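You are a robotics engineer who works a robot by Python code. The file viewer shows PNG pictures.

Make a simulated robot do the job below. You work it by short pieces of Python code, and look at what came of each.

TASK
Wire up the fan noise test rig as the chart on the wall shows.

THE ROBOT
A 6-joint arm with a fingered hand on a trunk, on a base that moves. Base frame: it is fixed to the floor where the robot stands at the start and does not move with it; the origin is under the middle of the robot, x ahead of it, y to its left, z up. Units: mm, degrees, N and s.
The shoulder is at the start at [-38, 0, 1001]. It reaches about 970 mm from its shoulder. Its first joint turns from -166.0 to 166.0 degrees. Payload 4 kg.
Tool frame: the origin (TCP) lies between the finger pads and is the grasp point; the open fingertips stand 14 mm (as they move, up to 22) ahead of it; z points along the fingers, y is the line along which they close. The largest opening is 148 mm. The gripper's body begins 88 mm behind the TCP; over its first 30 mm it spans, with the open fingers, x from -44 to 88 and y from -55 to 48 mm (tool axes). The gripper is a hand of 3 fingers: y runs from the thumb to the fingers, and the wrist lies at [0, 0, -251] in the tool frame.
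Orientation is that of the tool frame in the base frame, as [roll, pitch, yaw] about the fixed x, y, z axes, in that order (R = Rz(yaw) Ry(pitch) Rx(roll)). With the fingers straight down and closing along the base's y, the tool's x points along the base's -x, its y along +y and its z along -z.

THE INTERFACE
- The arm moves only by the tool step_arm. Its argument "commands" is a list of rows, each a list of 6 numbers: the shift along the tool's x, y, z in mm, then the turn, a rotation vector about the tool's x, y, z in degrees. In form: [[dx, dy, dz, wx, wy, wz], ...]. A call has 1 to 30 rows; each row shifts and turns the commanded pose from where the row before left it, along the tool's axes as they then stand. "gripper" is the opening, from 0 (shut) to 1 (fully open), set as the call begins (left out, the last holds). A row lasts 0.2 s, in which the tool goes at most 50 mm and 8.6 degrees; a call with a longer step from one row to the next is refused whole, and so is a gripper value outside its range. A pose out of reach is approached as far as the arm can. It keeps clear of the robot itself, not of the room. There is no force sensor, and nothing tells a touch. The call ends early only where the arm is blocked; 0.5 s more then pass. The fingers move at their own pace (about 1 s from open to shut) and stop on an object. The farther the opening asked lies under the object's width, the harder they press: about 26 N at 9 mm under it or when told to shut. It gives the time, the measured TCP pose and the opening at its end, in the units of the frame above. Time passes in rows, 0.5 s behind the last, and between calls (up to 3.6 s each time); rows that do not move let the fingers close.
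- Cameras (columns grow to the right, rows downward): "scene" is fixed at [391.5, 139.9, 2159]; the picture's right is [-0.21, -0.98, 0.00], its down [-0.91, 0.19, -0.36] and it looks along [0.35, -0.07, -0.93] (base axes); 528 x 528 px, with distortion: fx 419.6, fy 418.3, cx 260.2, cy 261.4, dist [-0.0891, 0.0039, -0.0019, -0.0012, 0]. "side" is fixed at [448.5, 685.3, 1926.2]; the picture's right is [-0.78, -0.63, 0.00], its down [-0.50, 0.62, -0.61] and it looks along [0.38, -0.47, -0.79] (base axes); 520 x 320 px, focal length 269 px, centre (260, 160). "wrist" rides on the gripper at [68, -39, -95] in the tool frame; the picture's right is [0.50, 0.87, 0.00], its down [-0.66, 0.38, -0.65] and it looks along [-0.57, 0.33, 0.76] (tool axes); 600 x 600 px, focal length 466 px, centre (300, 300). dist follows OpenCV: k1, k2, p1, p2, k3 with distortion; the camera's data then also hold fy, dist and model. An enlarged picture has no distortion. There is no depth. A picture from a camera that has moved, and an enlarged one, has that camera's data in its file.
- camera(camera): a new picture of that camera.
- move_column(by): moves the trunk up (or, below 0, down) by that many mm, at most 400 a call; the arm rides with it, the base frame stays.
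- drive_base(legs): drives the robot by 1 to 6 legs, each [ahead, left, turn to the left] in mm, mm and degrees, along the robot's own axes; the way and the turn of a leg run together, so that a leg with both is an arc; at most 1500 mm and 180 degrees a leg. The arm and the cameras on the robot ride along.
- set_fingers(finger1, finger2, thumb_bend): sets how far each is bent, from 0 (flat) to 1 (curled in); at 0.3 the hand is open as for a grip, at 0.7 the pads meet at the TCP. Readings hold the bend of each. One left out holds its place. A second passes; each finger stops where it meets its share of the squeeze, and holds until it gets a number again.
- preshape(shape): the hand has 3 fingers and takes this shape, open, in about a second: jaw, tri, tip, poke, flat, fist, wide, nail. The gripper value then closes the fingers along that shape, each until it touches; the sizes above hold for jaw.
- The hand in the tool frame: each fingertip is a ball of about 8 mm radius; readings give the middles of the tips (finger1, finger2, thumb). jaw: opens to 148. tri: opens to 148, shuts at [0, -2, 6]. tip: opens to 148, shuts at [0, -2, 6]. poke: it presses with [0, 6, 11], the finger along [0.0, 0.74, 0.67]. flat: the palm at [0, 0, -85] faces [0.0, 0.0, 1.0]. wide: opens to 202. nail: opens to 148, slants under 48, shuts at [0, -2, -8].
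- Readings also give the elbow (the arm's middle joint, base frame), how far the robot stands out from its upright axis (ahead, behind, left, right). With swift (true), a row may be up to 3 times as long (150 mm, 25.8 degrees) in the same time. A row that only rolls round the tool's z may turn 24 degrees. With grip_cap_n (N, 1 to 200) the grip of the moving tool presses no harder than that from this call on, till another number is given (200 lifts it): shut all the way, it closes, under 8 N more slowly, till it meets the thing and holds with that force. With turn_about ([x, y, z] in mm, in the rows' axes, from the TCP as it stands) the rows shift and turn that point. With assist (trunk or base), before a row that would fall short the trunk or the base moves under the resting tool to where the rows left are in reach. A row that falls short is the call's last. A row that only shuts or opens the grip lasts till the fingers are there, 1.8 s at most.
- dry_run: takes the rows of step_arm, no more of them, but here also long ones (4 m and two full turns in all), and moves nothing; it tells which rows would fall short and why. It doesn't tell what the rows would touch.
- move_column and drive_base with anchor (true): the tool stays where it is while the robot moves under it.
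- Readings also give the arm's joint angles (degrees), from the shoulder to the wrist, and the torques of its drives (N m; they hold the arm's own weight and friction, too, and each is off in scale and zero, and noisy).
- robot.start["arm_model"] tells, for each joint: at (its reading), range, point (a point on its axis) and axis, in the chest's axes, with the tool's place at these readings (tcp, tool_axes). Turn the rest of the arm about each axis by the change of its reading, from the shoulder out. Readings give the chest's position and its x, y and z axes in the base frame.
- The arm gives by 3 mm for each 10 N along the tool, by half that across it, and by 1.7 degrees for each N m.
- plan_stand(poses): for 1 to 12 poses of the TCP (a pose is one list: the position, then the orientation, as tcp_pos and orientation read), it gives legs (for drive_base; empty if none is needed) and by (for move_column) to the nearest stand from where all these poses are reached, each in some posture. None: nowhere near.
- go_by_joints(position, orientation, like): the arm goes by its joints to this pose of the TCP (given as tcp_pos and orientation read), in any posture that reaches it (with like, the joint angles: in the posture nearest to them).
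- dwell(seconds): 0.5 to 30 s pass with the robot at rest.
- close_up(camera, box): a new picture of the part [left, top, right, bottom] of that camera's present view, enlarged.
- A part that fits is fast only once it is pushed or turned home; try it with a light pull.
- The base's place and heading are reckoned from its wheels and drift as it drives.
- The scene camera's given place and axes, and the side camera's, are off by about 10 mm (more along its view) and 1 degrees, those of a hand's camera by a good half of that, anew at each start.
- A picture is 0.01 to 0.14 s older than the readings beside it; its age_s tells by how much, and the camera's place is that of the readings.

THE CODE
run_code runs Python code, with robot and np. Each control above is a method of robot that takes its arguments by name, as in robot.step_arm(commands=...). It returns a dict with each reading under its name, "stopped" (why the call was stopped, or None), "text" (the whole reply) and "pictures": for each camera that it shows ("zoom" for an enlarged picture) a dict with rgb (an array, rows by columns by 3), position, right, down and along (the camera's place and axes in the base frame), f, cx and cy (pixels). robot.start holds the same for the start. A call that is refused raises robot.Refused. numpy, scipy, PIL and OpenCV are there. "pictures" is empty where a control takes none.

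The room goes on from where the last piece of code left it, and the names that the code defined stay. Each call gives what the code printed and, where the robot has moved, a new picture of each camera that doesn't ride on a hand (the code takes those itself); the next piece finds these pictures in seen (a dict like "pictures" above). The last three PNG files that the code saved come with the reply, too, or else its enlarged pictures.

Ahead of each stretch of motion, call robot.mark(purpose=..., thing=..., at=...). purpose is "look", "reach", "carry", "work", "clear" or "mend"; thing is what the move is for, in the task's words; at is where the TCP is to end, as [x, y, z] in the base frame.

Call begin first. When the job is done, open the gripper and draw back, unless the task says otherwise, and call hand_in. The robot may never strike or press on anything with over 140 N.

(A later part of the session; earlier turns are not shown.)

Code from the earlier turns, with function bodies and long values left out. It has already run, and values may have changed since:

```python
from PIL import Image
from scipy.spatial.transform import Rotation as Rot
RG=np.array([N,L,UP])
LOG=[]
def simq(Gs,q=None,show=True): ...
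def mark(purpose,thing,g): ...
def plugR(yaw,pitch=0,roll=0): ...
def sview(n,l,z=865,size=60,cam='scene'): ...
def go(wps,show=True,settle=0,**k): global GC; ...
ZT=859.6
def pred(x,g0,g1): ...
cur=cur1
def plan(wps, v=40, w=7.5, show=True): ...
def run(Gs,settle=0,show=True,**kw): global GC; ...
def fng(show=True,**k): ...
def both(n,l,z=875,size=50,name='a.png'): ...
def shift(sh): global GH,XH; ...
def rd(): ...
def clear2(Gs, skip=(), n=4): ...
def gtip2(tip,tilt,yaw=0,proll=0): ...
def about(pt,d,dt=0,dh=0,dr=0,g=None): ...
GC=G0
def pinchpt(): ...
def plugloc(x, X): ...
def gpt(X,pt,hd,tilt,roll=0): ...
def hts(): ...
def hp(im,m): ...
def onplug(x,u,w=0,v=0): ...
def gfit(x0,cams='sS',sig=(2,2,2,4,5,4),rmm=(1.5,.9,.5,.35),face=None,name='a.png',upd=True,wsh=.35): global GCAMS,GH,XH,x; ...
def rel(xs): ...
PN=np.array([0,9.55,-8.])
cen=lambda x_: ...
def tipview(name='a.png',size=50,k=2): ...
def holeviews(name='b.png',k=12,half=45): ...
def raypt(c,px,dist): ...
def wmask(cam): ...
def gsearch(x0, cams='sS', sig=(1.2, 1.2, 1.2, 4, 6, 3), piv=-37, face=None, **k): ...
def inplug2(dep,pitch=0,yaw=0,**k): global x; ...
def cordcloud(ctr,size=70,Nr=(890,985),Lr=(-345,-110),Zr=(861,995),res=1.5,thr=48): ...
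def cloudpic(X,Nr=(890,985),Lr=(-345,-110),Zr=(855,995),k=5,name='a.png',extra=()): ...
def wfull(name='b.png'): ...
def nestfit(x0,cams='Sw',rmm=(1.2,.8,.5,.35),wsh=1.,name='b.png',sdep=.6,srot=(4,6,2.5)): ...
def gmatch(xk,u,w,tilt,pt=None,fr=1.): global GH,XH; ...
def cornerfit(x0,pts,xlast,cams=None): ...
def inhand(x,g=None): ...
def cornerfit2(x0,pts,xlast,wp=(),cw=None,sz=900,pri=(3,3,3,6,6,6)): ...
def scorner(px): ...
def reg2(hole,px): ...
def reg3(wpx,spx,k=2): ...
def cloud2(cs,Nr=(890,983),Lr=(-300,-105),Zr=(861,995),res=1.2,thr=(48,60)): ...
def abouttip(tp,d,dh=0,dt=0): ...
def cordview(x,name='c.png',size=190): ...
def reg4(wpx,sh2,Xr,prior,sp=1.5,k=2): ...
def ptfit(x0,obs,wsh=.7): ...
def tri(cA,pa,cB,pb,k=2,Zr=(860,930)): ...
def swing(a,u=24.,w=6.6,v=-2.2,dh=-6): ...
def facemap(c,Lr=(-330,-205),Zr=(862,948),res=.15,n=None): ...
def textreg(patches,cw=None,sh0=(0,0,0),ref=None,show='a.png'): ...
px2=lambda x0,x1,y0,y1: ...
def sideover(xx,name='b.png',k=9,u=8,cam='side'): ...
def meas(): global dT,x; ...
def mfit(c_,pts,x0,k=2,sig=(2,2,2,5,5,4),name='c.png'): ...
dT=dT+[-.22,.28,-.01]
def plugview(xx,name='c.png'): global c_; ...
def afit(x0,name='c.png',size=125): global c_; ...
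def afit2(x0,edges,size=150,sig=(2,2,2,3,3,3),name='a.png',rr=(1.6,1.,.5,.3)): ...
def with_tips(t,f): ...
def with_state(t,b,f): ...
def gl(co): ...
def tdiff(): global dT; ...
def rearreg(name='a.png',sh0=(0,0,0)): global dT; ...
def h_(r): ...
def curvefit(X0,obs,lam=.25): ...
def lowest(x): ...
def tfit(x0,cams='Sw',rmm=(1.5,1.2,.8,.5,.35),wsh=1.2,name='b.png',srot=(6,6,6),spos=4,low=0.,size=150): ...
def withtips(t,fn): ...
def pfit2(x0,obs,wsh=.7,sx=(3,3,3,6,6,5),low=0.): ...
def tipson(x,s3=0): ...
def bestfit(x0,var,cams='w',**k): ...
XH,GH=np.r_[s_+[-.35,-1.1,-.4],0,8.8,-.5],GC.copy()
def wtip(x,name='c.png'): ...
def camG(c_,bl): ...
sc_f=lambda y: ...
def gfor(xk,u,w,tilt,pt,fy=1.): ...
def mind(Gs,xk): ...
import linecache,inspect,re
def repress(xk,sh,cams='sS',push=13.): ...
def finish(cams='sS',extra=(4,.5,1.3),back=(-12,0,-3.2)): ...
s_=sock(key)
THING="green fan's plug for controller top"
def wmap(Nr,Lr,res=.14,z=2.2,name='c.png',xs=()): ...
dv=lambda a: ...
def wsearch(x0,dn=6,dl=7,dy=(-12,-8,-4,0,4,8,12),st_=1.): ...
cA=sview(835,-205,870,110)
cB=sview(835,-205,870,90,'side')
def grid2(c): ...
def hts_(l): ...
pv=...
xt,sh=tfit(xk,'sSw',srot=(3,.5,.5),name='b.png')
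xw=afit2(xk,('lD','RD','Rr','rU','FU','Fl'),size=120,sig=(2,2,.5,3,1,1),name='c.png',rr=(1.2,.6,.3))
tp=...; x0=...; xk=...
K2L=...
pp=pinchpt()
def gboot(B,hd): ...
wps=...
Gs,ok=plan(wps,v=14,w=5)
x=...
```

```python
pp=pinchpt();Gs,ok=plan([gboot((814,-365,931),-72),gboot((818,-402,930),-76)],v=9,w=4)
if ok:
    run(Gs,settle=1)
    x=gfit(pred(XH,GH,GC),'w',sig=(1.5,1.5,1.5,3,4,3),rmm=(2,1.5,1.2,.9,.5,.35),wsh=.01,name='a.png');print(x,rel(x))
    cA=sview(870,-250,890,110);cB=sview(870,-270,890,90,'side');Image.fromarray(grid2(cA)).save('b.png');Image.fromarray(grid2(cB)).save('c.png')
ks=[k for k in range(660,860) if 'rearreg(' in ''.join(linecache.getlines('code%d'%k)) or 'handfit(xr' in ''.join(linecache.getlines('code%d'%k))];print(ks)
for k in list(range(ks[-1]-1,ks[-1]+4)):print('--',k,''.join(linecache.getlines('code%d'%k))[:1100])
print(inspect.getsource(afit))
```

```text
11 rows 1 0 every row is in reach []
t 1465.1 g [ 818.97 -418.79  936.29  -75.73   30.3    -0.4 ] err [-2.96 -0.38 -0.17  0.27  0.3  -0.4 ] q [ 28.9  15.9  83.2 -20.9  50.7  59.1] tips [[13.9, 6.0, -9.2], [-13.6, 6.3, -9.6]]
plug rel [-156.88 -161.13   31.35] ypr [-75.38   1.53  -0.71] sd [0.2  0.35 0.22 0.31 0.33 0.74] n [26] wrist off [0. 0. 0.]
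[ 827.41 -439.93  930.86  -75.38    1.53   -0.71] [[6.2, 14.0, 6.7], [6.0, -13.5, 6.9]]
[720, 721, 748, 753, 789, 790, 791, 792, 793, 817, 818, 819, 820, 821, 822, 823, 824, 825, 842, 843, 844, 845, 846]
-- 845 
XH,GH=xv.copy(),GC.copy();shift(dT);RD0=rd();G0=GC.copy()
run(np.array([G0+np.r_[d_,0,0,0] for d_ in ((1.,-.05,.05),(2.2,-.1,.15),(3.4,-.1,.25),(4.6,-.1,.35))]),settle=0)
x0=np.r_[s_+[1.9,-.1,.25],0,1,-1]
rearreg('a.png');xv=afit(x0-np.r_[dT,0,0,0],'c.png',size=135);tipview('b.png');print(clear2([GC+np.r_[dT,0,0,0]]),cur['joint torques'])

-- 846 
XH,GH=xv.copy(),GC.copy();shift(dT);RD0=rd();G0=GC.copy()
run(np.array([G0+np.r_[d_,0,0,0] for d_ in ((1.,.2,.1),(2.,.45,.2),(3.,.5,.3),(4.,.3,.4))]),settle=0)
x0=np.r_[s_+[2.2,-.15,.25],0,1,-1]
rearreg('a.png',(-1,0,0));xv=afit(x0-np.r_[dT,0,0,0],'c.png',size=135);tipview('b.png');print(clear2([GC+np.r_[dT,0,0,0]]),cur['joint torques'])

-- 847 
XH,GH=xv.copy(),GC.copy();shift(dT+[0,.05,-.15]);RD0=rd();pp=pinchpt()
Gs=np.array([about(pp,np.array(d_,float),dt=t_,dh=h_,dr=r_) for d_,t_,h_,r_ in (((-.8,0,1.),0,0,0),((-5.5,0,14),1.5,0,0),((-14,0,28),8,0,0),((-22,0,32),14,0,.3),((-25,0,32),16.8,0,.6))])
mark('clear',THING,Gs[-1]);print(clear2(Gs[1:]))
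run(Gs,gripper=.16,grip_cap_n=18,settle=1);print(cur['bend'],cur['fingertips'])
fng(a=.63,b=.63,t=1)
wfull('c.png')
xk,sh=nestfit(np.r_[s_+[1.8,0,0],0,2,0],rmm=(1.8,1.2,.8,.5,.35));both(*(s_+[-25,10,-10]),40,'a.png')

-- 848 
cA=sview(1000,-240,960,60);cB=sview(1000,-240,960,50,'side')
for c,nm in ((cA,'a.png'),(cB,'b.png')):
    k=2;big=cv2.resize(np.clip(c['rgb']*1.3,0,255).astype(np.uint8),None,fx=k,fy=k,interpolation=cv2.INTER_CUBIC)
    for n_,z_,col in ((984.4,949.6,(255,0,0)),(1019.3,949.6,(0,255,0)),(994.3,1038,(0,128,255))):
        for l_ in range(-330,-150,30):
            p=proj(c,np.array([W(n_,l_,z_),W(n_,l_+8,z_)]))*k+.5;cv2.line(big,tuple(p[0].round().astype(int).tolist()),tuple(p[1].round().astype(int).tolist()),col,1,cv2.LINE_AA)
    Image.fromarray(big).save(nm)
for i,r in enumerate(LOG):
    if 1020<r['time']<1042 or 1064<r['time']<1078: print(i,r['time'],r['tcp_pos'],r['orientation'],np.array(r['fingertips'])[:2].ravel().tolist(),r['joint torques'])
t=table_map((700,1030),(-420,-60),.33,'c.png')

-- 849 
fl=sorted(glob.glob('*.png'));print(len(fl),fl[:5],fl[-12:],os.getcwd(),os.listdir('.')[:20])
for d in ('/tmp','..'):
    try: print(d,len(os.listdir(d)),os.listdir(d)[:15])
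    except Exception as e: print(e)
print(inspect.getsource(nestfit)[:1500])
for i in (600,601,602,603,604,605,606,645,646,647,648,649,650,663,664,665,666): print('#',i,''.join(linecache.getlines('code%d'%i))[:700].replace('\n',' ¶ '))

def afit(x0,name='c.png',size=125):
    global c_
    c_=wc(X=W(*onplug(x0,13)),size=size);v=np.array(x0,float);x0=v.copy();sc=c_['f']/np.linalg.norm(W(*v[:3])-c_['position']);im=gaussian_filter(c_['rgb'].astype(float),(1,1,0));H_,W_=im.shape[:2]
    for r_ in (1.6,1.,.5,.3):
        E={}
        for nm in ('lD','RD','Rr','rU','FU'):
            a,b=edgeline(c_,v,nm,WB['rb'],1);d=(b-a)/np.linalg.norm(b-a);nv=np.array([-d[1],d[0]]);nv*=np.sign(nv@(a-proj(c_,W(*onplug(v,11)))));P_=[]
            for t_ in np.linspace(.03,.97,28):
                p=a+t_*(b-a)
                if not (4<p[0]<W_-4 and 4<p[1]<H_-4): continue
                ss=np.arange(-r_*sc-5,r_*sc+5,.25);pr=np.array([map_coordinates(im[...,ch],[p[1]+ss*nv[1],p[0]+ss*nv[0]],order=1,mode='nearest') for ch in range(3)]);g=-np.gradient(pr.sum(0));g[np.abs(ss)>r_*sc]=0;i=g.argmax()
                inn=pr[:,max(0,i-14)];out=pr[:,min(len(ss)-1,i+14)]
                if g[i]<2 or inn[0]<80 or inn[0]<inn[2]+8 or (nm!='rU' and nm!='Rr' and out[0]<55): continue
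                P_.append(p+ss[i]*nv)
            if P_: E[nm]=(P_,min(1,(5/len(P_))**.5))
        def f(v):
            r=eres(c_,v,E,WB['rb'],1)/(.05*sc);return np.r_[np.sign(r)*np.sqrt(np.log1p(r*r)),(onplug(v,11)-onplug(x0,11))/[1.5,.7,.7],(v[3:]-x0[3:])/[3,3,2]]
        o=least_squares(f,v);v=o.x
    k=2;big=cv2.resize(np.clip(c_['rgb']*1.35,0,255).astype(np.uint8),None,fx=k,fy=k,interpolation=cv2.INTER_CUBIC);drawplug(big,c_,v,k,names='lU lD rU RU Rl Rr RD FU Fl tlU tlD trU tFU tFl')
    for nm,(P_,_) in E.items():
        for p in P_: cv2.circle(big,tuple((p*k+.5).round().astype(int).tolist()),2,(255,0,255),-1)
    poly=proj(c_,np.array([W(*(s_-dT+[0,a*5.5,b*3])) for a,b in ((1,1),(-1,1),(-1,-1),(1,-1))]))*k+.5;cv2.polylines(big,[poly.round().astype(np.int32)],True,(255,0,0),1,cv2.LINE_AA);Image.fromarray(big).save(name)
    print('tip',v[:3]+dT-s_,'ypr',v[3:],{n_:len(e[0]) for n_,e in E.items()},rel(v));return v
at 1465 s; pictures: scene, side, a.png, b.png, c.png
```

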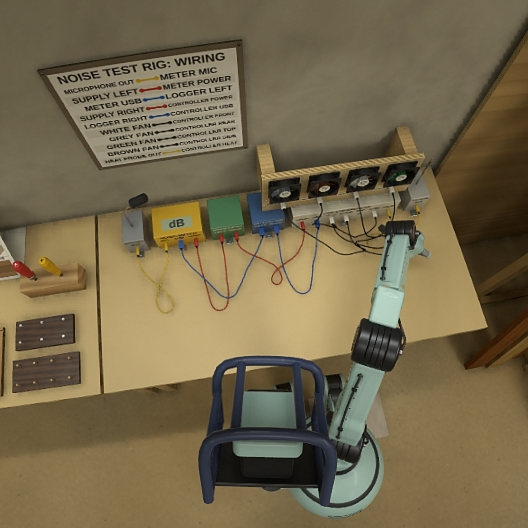

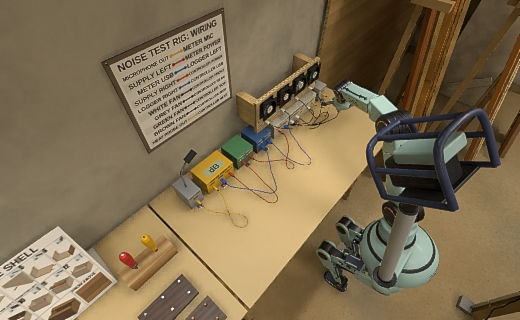

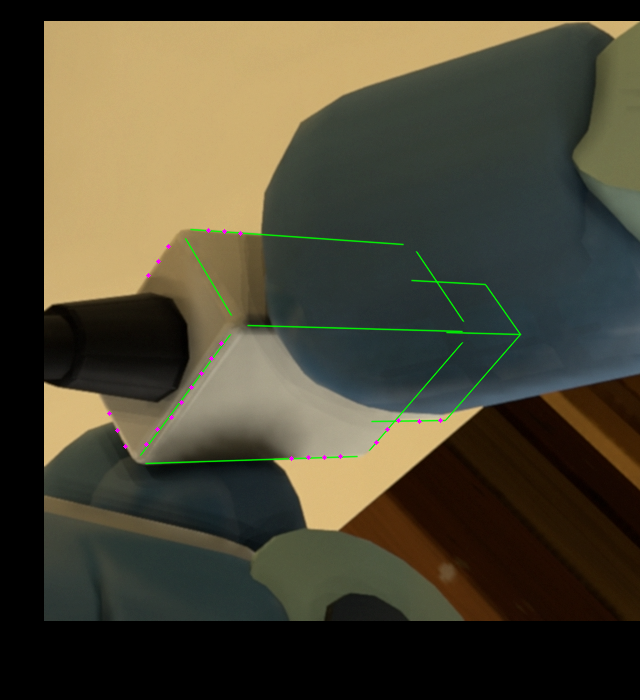

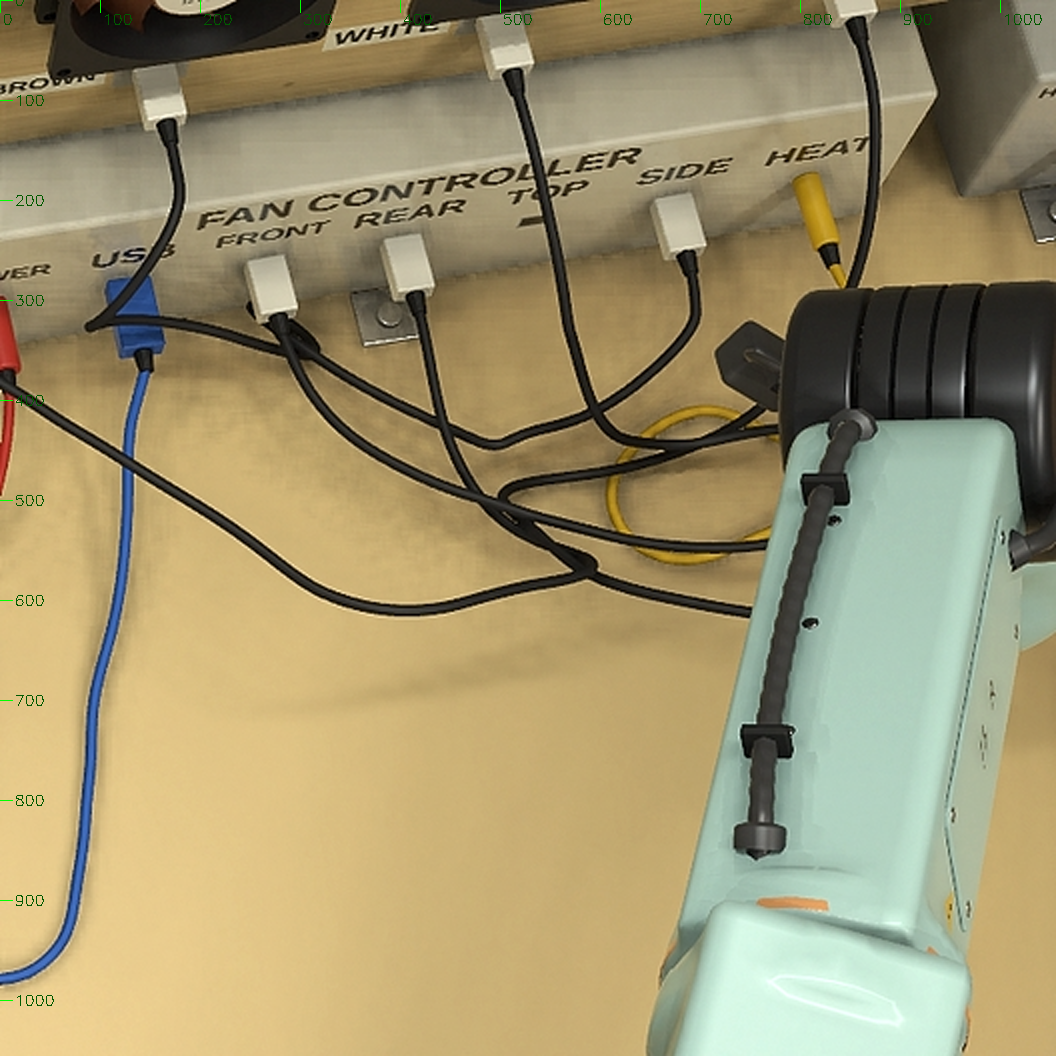

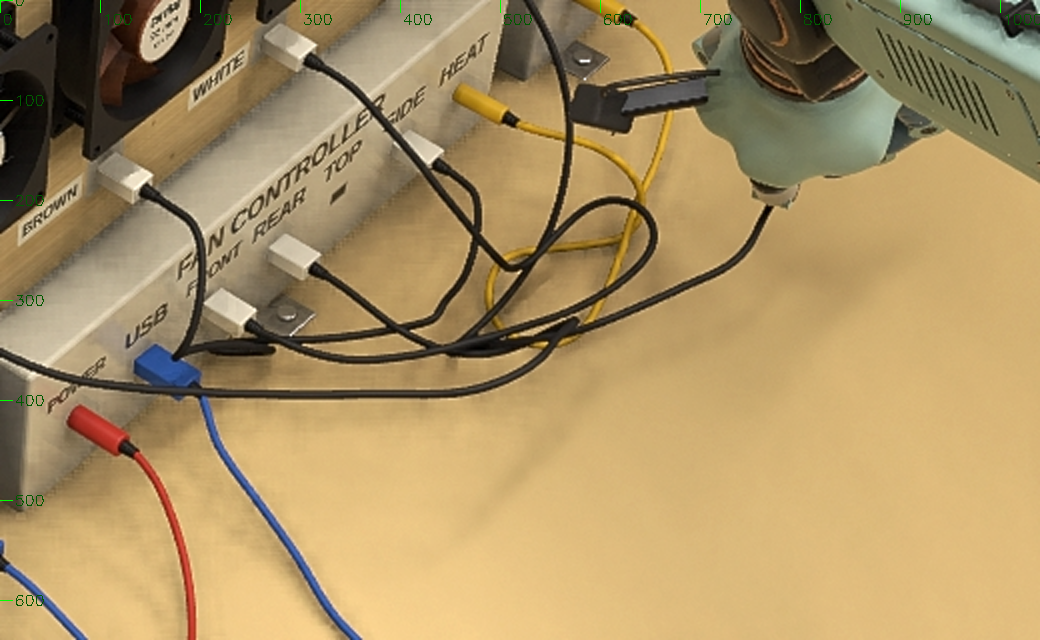

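```python
pp=pinchpt();gA=gtip2(s_+[-6,0,.6],29.8,0,-.5);print(gA,pred(XH,GH,gA)[3:],clear2([gA+[8,0,0,0,0,0]])[:3])
wps=[gboot((822,-360,940),-62),gboot((836,-322,950),-40),gboot((868,-302,950),-19),gA+[-30,-23,40,-4,0,0],gA+[-9,-22,21,0,0,0],gA+[-5,-4,15,0,0,0],gA+[-2,0,6,0,0,0],gA]
Gs,ok=plan(wps,v=12,w=4.5);simq(Gs);print(clear2(Gs)[:4],len(Gs))
if ok:
    run(Gs,settle=1)
    rearreg('a.png');xv=afit(pred(XH,GH,GC),'c.png',size=135);wfull('b.png');print(cur['joint torques'])
    cA=sview(900,-260,890,80);cB=sview(900,-270,890,70,'side');Image.fromarray(np.hstack([grid2(cA)[150:790],grid2(cB)])).save('d.png')
    im=Image.open('a.png').resize((700,700));im2=Image.open('c.png').resize((900,900));o=Image.new('RGB',(1600,900));o.paste(im,(0,0));o.paste(im2,(700,0));o.save('e.png')
```

```text
[ 956.1  -278.69  905.79   -0.62   29.8     0.2 ] [ 0.    1.34 -0.5 ] [(6.1, 'device', 'f1dip'), (6.5, 'c_rear', 'f1dip'), (6.5, 'device', 'f2dip')]
25 rows 1 0 every row is in reach []
n 25 end q [ 25.  22.  78.  25.  43. -37.] min [ 25.   7.  77. -20.  38. -39.] max [28. 22. 93. 26. 50. 58.] step [1. 2. 3. 4. 2. 7.] err 0.0
[(6.5, 'c_rear', 'f1dip'), (6.8, 'c_side', 'f2dip'), (14.1, 'device', 'f1dip'), (14.5, 'device', 'f2dip')] 25
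t 1470.6 g [ 953.55 -280.26  907.26   -0.43   29.7     0.  ] err [-2.54 -1.58  1.48  0.18 -0.1  -0.2 ] q [ 25.1  21.3  78.7  25.   42.7 -37.6] tips [[13.9, 6.0, -9.2], [-13.6, 6.3, -9.6]]
{'lD': 28, 'RD': 10, 'Rr': 10, 'rU': 9, 'FU': 23, 'Fl': 28} sd [0.2  0.03 0.08 0.13 0.18 0.26] rms 0.009
rear ypr [-0.06  0.24  0.67] hand shift [-0.15  0.41  0.04]
tip [-6.59  0.6   1.22] ypr [-0.49  2.37 -0.98] {'lD': 9, 'RD': 13, 'Rr': 23, 'rU': 19, 'FU': 9} [[6.6, 13.5, 6.6], [6.7, -14.0, 6.6]]
[2.8, -20.51, 0.38, -7.16, 0.33, -0.52, 0.06]
at 1471 s; pictures: scene, side, c.png, b.png, e.png
```

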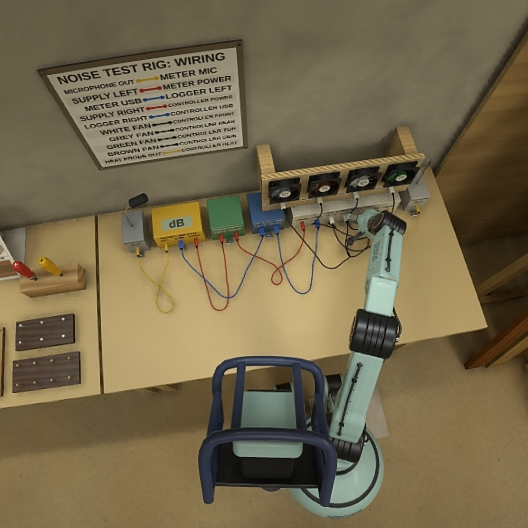

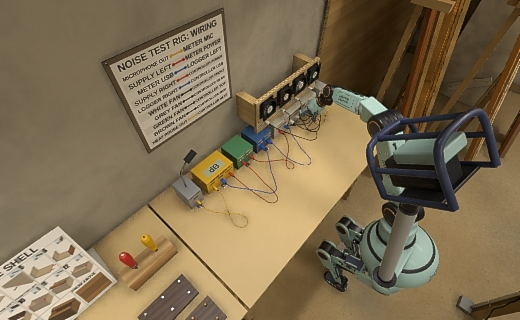

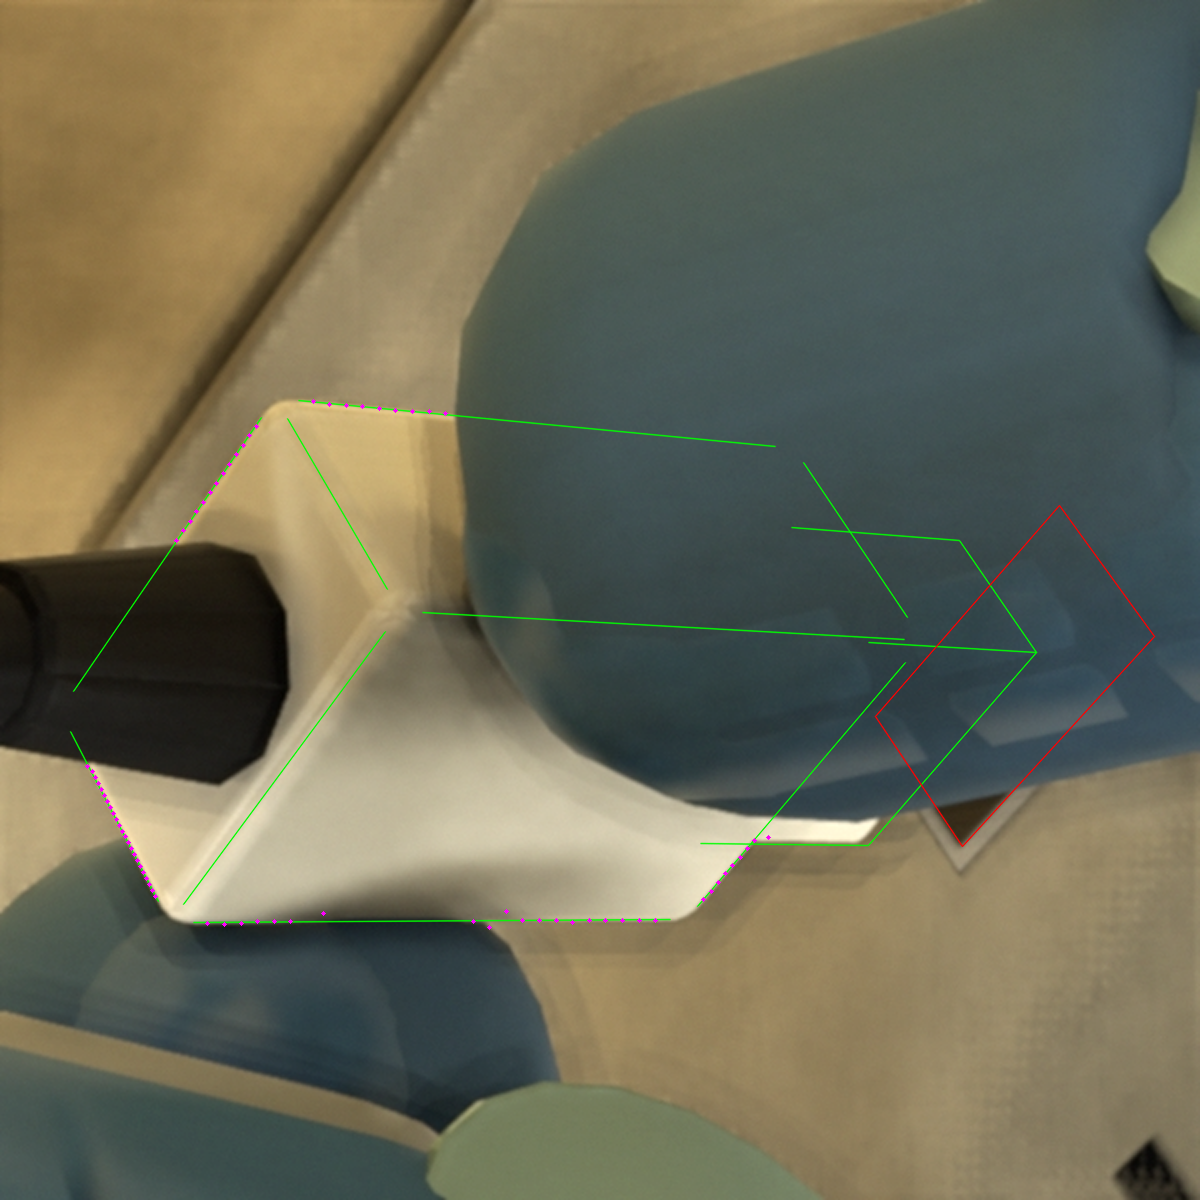

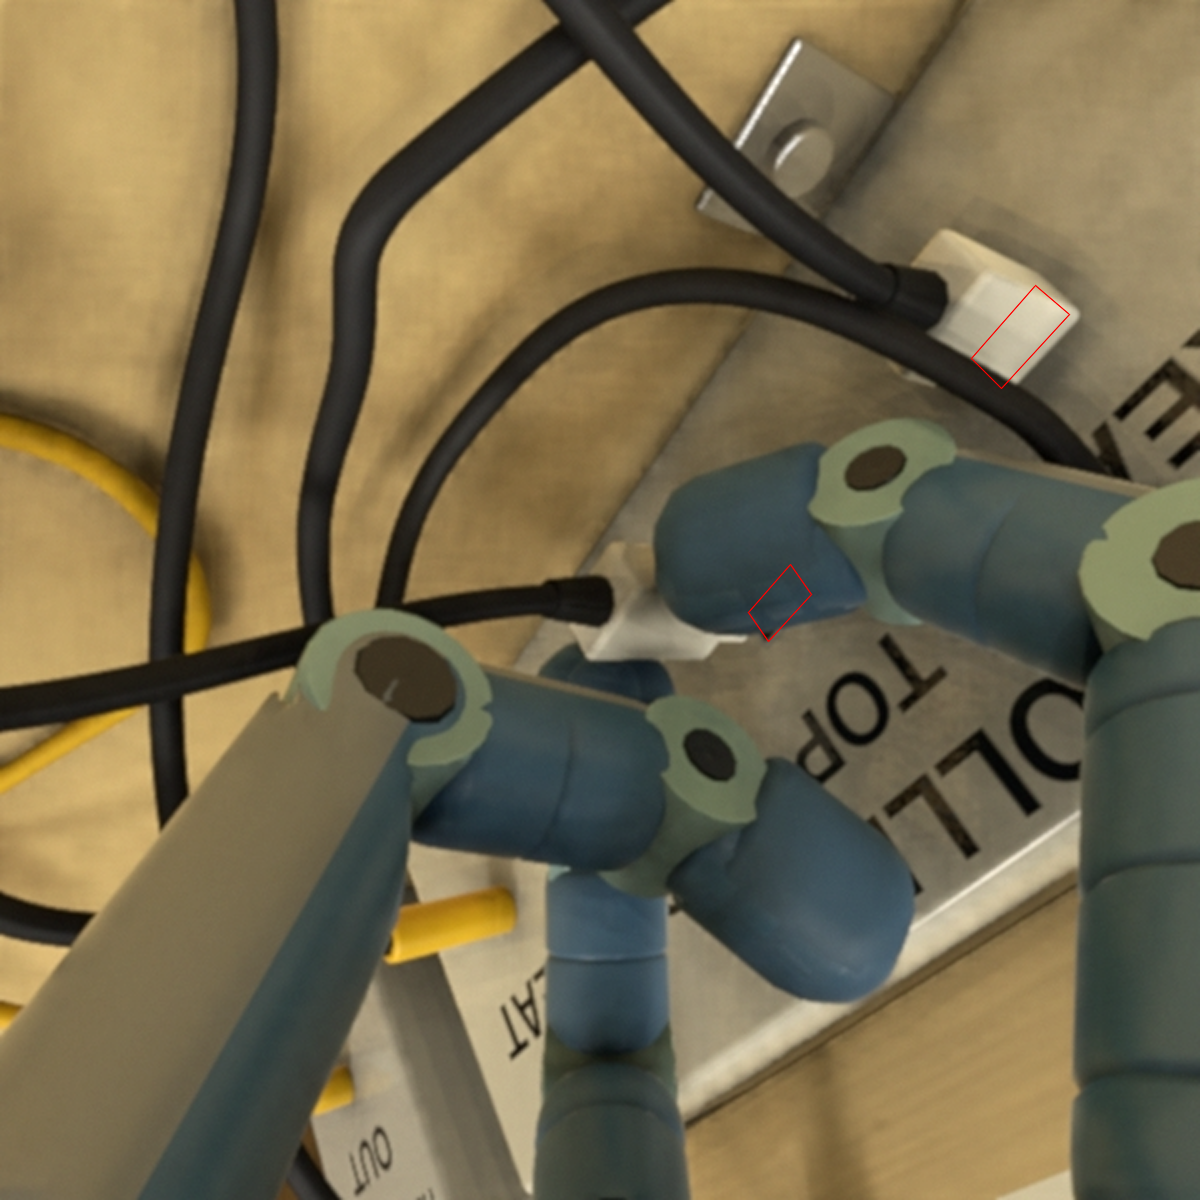

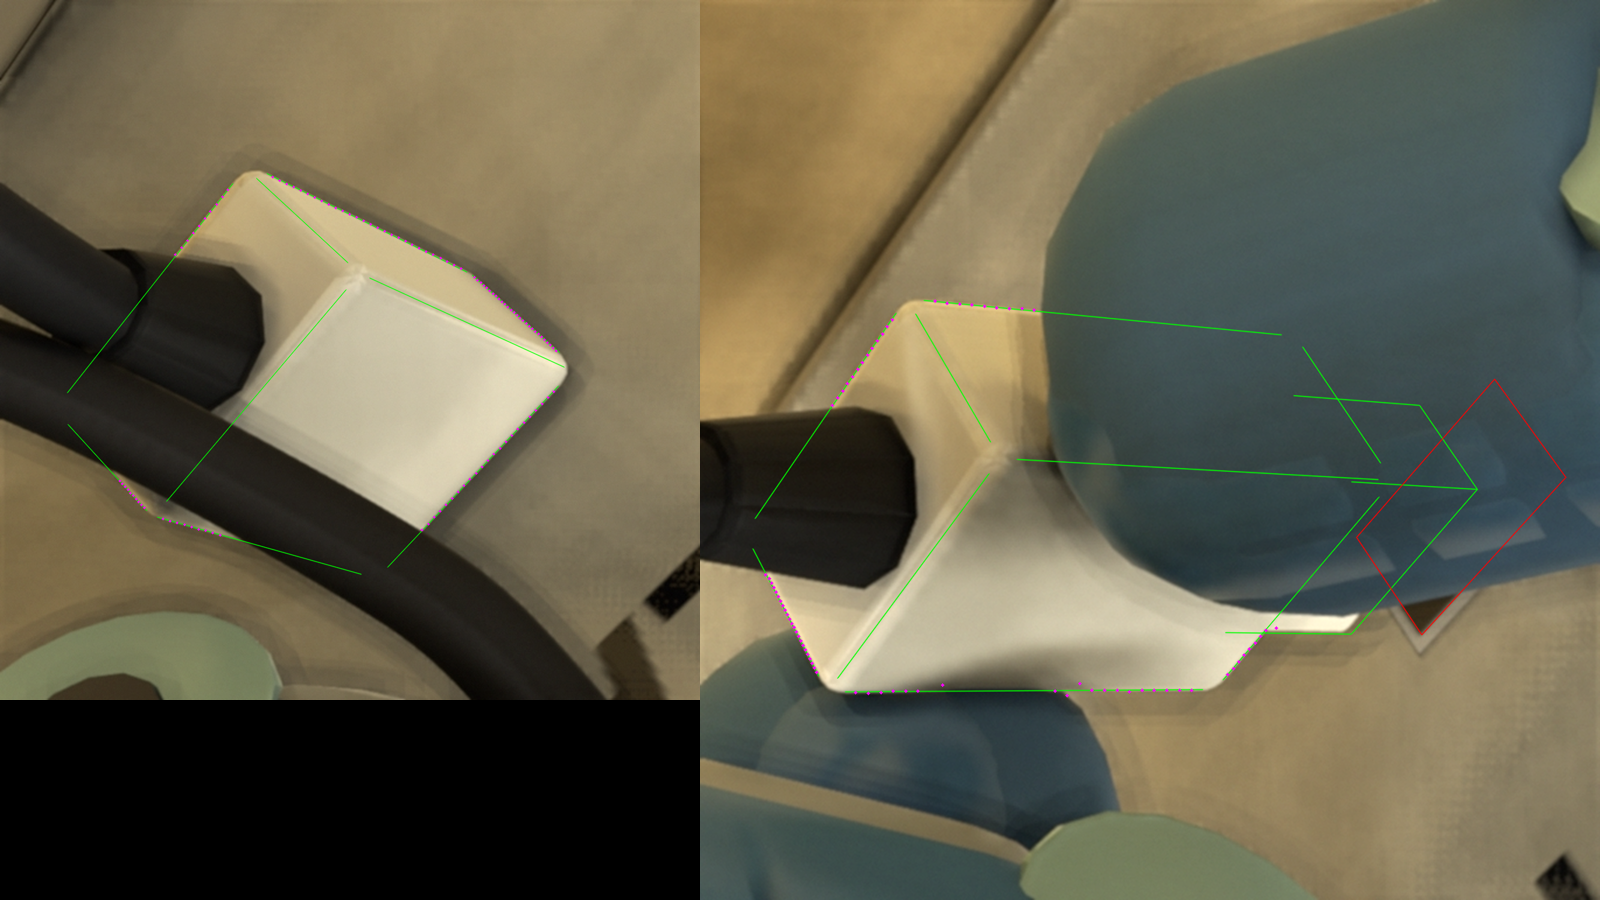

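```python
XH,GH=xv.copy(),GC.copy();shift(dT);RD0=rd();g1=gtip2(s_+[-1.6,0,.25],GC[4]-1.2,0,-.6);print(g1-GC,clear2([g1+[4,0,0,0,0,0]])[:3])
run(np.array([GC+(g1-GC)*f for f in (.4,.75,1)]),settle=1)
rearreg('a.png');xv=afit(pred(XH,GH,GC),'c.png',size=135);tipview('b.png');print(cur['joint torques'])
im=Image.open('b.png').resize((900,900));im2=Image.open('c.png').resize((900,900));o=Image.new('RGB',(1800,900));o.paste(im,(0,0));o.paste(im2,(900,0));o.save('e.png')
cA=sview(900,-260,890,80);cB=sview(900,-270,890,70,'side');Image.fromarray(grid2(cA)).save('f.png');Image.fromarray(grid2(cB)).save('g.png')
```

```text
[ 5.11 -0.82 -0.52  0.49 -1.2   0.38] [(5.1, 'device', 'f2dip'), (5.2, 'device', 'f1dip'), (5.8, 'c_side', 'f2dip')]
t 1471.6 g [ 957.79 -280.4   906.21   -0.33   28.5     0.3 ] err [-3.27 -1.3   0.91 -0.21 -0.1  -0.28] q [ 24.9  22.7  75.9  23.5  45.  -35.9] tips [[13.9, 6.0, -9.2], [-13.6, 6.3, -9.6]]
{'lD': 28, 'RD': 9, 'Rr': 3, 'rU': 4, 'FU': 23, 'Fl': 28} sd [0.2  0.03 0.09 0.13 0.2  0.27] rms 0.008
rear ypr [0.35 0.21 0.87] hand shift [ 0.41 -0.2   0.02]
tip [-1.2  -0.19  0.31] ypr [ 0.02  1.32 -0.8 ] {'lD': 9, 'RD': 13, 'Rr': 23, 'rU': 16, 'FU': 8} [[6.7, 13.5, 6.7], [6.7, -14.0, 6.5]]
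[3.15, -20.56, 0.51, -7.61, 0.32, -0.45, 0.09]
at 1472 s; pictures: scene, side, e.png, f.png, g.png
```

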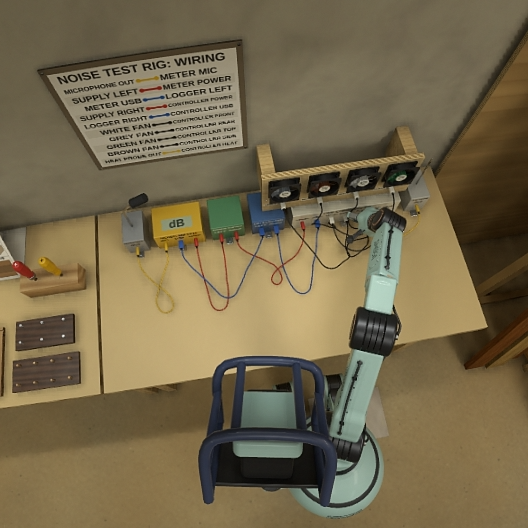

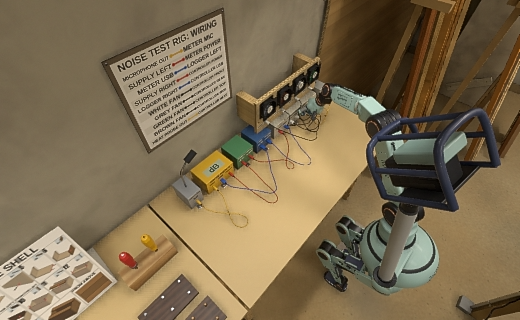

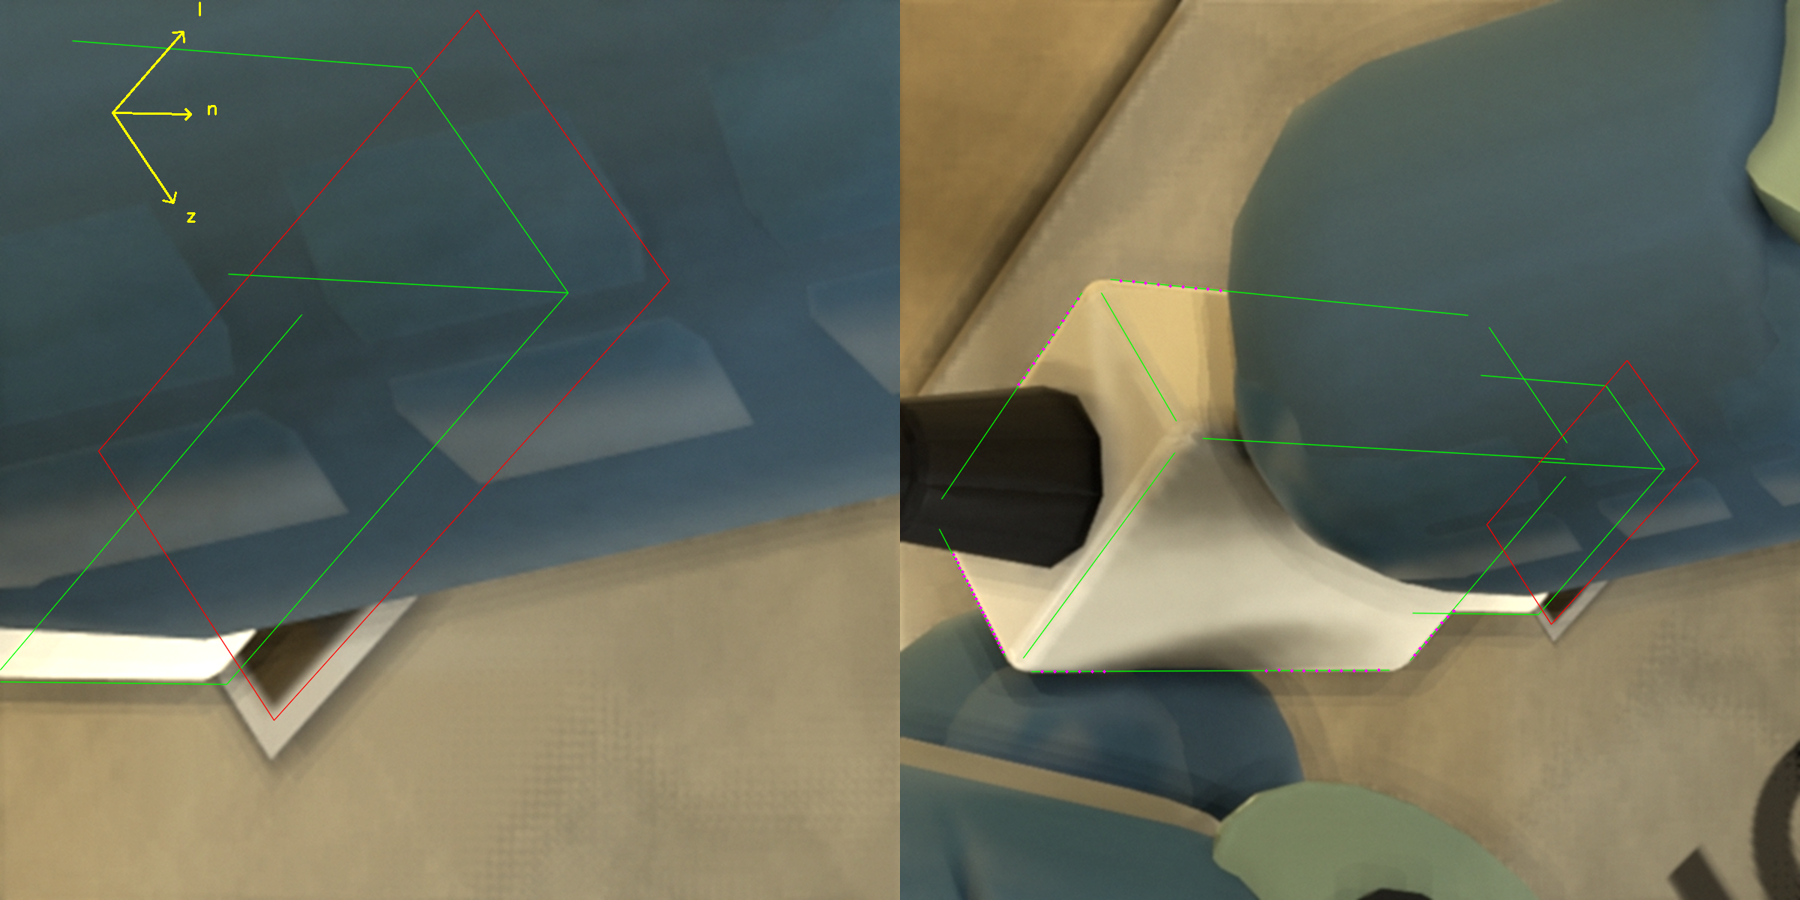

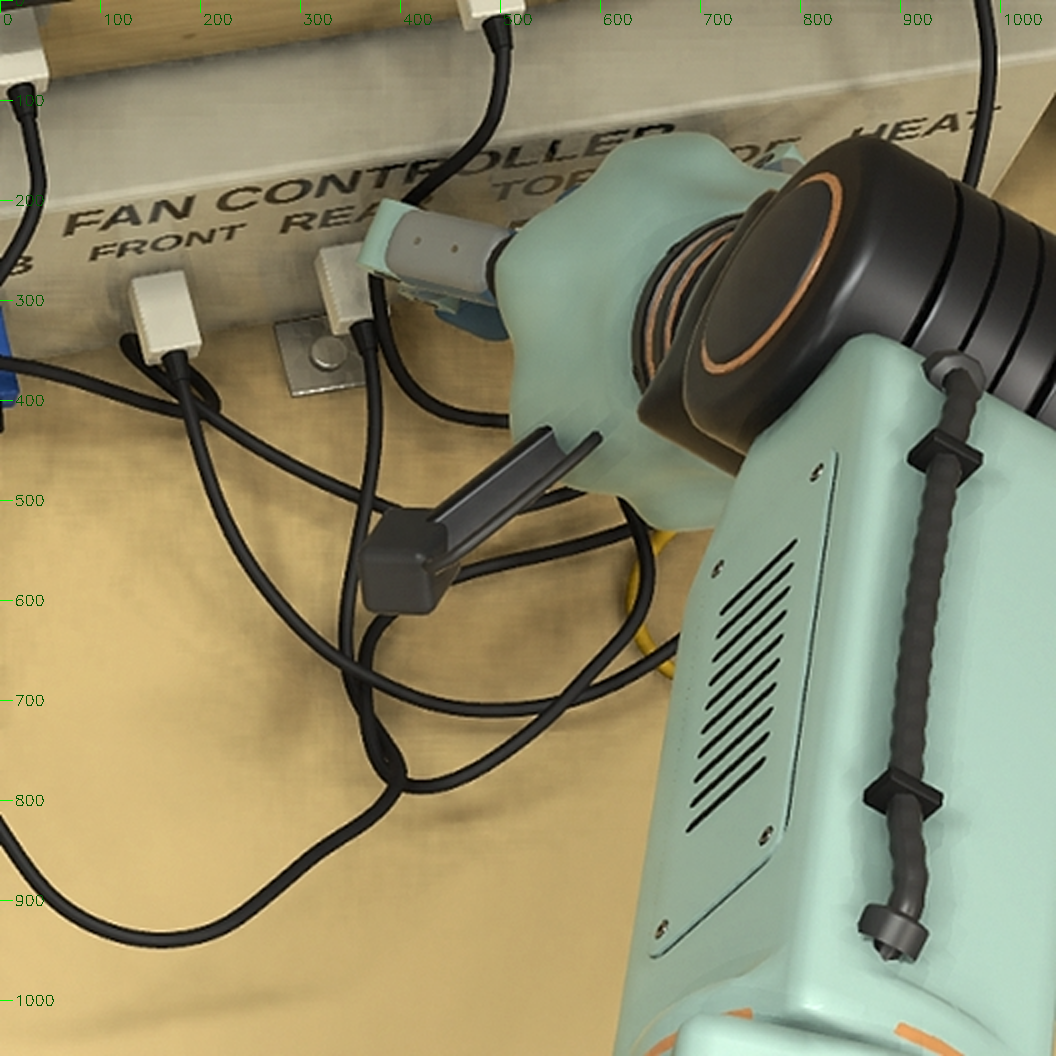

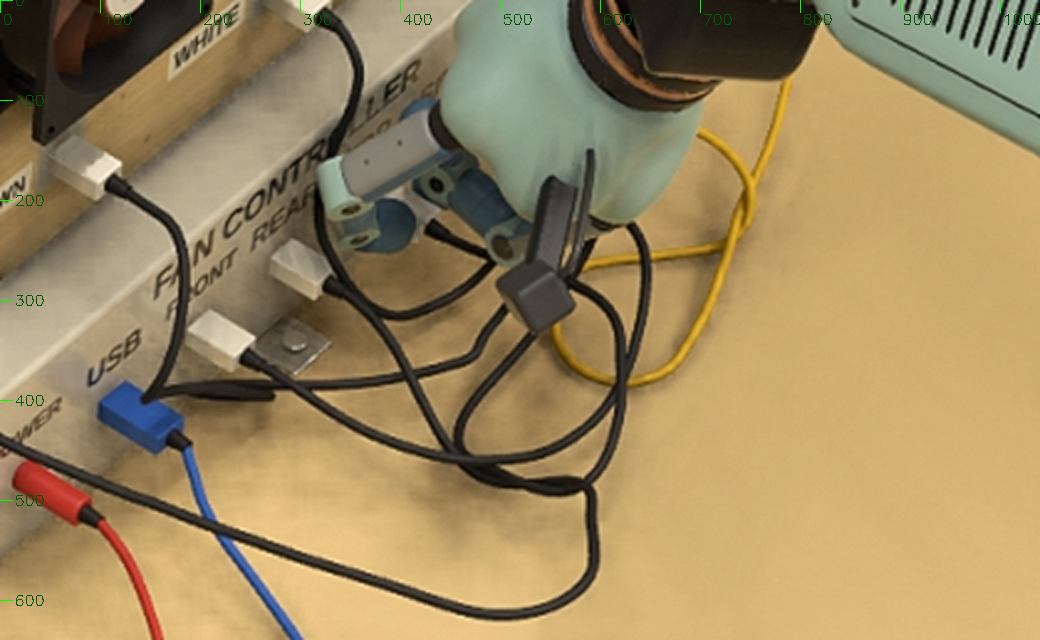

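```python
XH,GH=xv.copy(),GC.copy();shift(dT);RD0=rd();G0=GC.copy()
run(np.array([G0+np.r_[d_,0,0,0] for d_ in ((1.,.15,0),(2.2,.2,.05),(3.4,.2,.15),(4.6,.2,.25))]),settle=0)
x0=np.r_[s_+[1.9,-.1,.25],0,1,-1]
rearreg('a.png',(-1,0,0));xv=afit(x0-np.r_[dT,0,0,0],'c.png',size=135);tipview('b.png');print(clear2([GC+np.r_[dT,0,0,0]])[:3],cur['joint torques'])
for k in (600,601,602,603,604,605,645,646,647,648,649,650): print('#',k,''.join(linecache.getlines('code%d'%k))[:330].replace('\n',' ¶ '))
```

```text
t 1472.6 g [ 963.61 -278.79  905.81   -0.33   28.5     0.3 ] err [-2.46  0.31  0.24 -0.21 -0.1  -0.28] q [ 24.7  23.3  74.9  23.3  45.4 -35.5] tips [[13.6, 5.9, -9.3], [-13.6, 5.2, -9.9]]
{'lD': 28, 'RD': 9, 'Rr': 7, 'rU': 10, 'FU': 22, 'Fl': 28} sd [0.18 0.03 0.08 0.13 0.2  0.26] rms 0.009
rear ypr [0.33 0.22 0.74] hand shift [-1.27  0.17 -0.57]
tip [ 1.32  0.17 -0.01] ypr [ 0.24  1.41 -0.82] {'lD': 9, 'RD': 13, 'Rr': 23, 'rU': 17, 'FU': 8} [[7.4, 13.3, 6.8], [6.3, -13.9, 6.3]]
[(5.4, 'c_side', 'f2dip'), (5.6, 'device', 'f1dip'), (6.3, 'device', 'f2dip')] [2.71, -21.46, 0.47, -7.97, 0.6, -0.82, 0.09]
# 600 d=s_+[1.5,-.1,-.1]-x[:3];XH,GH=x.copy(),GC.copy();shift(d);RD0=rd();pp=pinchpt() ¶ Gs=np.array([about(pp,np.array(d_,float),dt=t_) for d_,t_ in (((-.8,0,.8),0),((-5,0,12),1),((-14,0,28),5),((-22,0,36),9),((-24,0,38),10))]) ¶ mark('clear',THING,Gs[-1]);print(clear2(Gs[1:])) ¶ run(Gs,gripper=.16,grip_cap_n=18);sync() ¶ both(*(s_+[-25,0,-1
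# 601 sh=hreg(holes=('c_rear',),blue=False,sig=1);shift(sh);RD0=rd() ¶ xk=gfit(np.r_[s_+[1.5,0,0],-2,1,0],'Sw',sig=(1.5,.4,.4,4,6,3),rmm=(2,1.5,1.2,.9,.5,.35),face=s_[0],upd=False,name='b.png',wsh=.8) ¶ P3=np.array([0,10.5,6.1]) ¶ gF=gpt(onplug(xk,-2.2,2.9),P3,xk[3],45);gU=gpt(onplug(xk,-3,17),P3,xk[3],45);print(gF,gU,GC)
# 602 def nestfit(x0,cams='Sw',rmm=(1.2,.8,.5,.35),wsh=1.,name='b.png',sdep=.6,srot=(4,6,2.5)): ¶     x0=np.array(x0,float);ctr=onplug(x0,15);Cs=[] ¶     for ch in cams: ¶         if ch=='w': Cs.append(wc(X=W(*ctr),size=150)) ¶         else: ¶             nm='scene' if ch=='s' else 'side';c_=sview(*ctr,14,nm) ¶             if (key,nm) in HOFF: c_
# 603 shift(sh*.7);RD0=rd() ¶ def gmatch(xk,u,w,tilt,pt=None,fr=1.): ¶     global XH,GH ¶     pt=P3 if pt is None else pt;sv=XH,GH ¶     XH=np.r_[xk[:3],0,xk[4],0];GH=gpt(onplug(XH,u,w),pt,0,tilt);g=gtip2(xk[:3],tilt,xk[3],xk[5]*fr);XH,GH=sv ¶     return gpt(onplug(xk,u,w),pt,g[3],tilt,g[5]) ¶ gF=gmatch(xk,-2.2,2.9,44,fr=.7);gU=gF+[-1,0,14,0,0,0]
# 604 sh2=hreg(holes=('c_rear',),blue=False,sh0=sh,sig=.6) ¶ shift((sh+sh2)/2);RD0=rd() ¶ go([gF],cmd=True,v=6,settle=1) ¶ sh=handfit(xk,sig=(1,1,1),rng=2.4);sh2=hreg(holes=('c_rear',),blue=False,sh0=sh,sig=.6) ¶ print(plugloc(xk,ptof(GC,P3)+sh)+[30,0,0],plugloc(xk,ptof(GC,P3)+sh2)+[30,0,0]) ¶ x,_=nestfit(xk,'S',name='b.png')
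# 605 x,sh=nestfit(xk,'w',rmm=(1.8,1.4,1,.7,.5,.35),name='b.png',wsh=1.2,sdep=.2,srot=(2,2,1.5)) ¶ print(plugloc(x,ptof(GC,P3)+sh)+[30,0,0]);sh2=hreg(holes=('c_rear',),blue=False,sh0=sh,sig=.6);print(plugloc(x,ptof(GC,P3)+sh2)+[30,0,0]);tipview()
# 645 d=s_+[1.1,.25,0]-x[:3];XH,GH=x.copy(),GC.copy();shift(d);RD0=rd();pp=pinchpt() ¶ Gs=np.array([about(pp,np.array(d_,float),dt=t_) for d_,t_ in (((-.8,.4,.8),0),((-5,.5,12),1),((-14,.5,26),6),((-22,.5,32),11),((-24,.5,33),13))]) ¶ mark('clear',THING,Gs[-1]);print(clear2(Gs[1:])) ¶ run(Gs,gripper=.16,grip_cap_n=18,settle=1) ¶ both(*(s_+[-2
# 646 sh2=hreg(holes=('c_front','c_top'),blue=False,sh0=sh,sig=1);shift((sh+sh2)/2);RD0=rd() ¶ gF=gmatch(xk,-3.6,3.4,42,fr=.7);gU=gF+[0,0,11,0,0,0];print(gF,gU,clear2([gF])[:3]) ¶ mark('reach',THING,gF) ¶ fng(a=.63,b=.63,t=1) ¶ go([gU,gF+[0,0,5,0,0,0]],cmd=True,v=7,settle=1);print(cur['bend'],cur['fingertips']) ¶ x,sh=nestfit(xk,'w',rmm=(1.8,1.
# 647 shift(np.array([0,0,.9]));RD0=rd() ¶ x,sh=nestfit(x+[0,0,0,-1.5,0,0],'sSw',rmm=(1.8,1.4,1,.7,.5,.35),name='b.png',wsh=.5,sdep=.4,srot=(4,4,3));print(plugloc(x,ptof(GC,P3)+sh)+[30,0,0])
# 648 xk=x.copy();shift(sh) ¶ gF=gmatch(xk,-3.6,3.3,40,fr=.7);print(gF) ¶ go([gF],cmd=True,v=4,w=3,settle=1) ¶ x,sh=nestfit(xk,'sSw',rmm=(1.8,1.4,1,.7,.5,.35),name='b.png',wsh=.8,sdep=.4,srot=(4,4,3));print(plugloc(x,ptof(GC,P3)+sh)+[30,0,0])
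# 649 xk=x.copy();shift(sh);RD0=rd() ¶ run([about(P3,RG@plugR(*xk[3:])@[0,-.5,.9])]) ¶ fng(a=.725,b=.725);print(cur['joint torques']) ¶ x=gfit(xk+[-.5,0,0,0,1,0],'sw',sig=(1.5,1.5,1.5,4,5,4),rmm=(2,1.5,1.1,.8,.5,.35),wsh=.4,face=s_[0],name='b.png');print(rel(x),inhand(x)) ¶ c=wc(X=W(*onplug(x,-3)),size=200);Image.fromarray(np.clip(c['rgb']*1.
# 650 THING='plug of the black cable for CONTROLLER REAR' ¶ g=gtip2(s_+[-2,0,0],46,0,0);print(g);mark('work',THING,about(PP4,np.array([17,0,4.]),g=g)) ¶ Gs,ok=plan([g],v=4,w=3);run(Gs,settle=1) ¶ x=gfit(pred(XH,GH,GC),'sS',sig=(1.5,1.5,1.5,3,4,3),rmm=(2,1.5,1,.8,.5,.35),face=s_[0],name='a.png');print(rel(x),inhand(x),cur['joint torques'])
at 1473 s; pictures: scene, side, a.png, c.png, b.png
```

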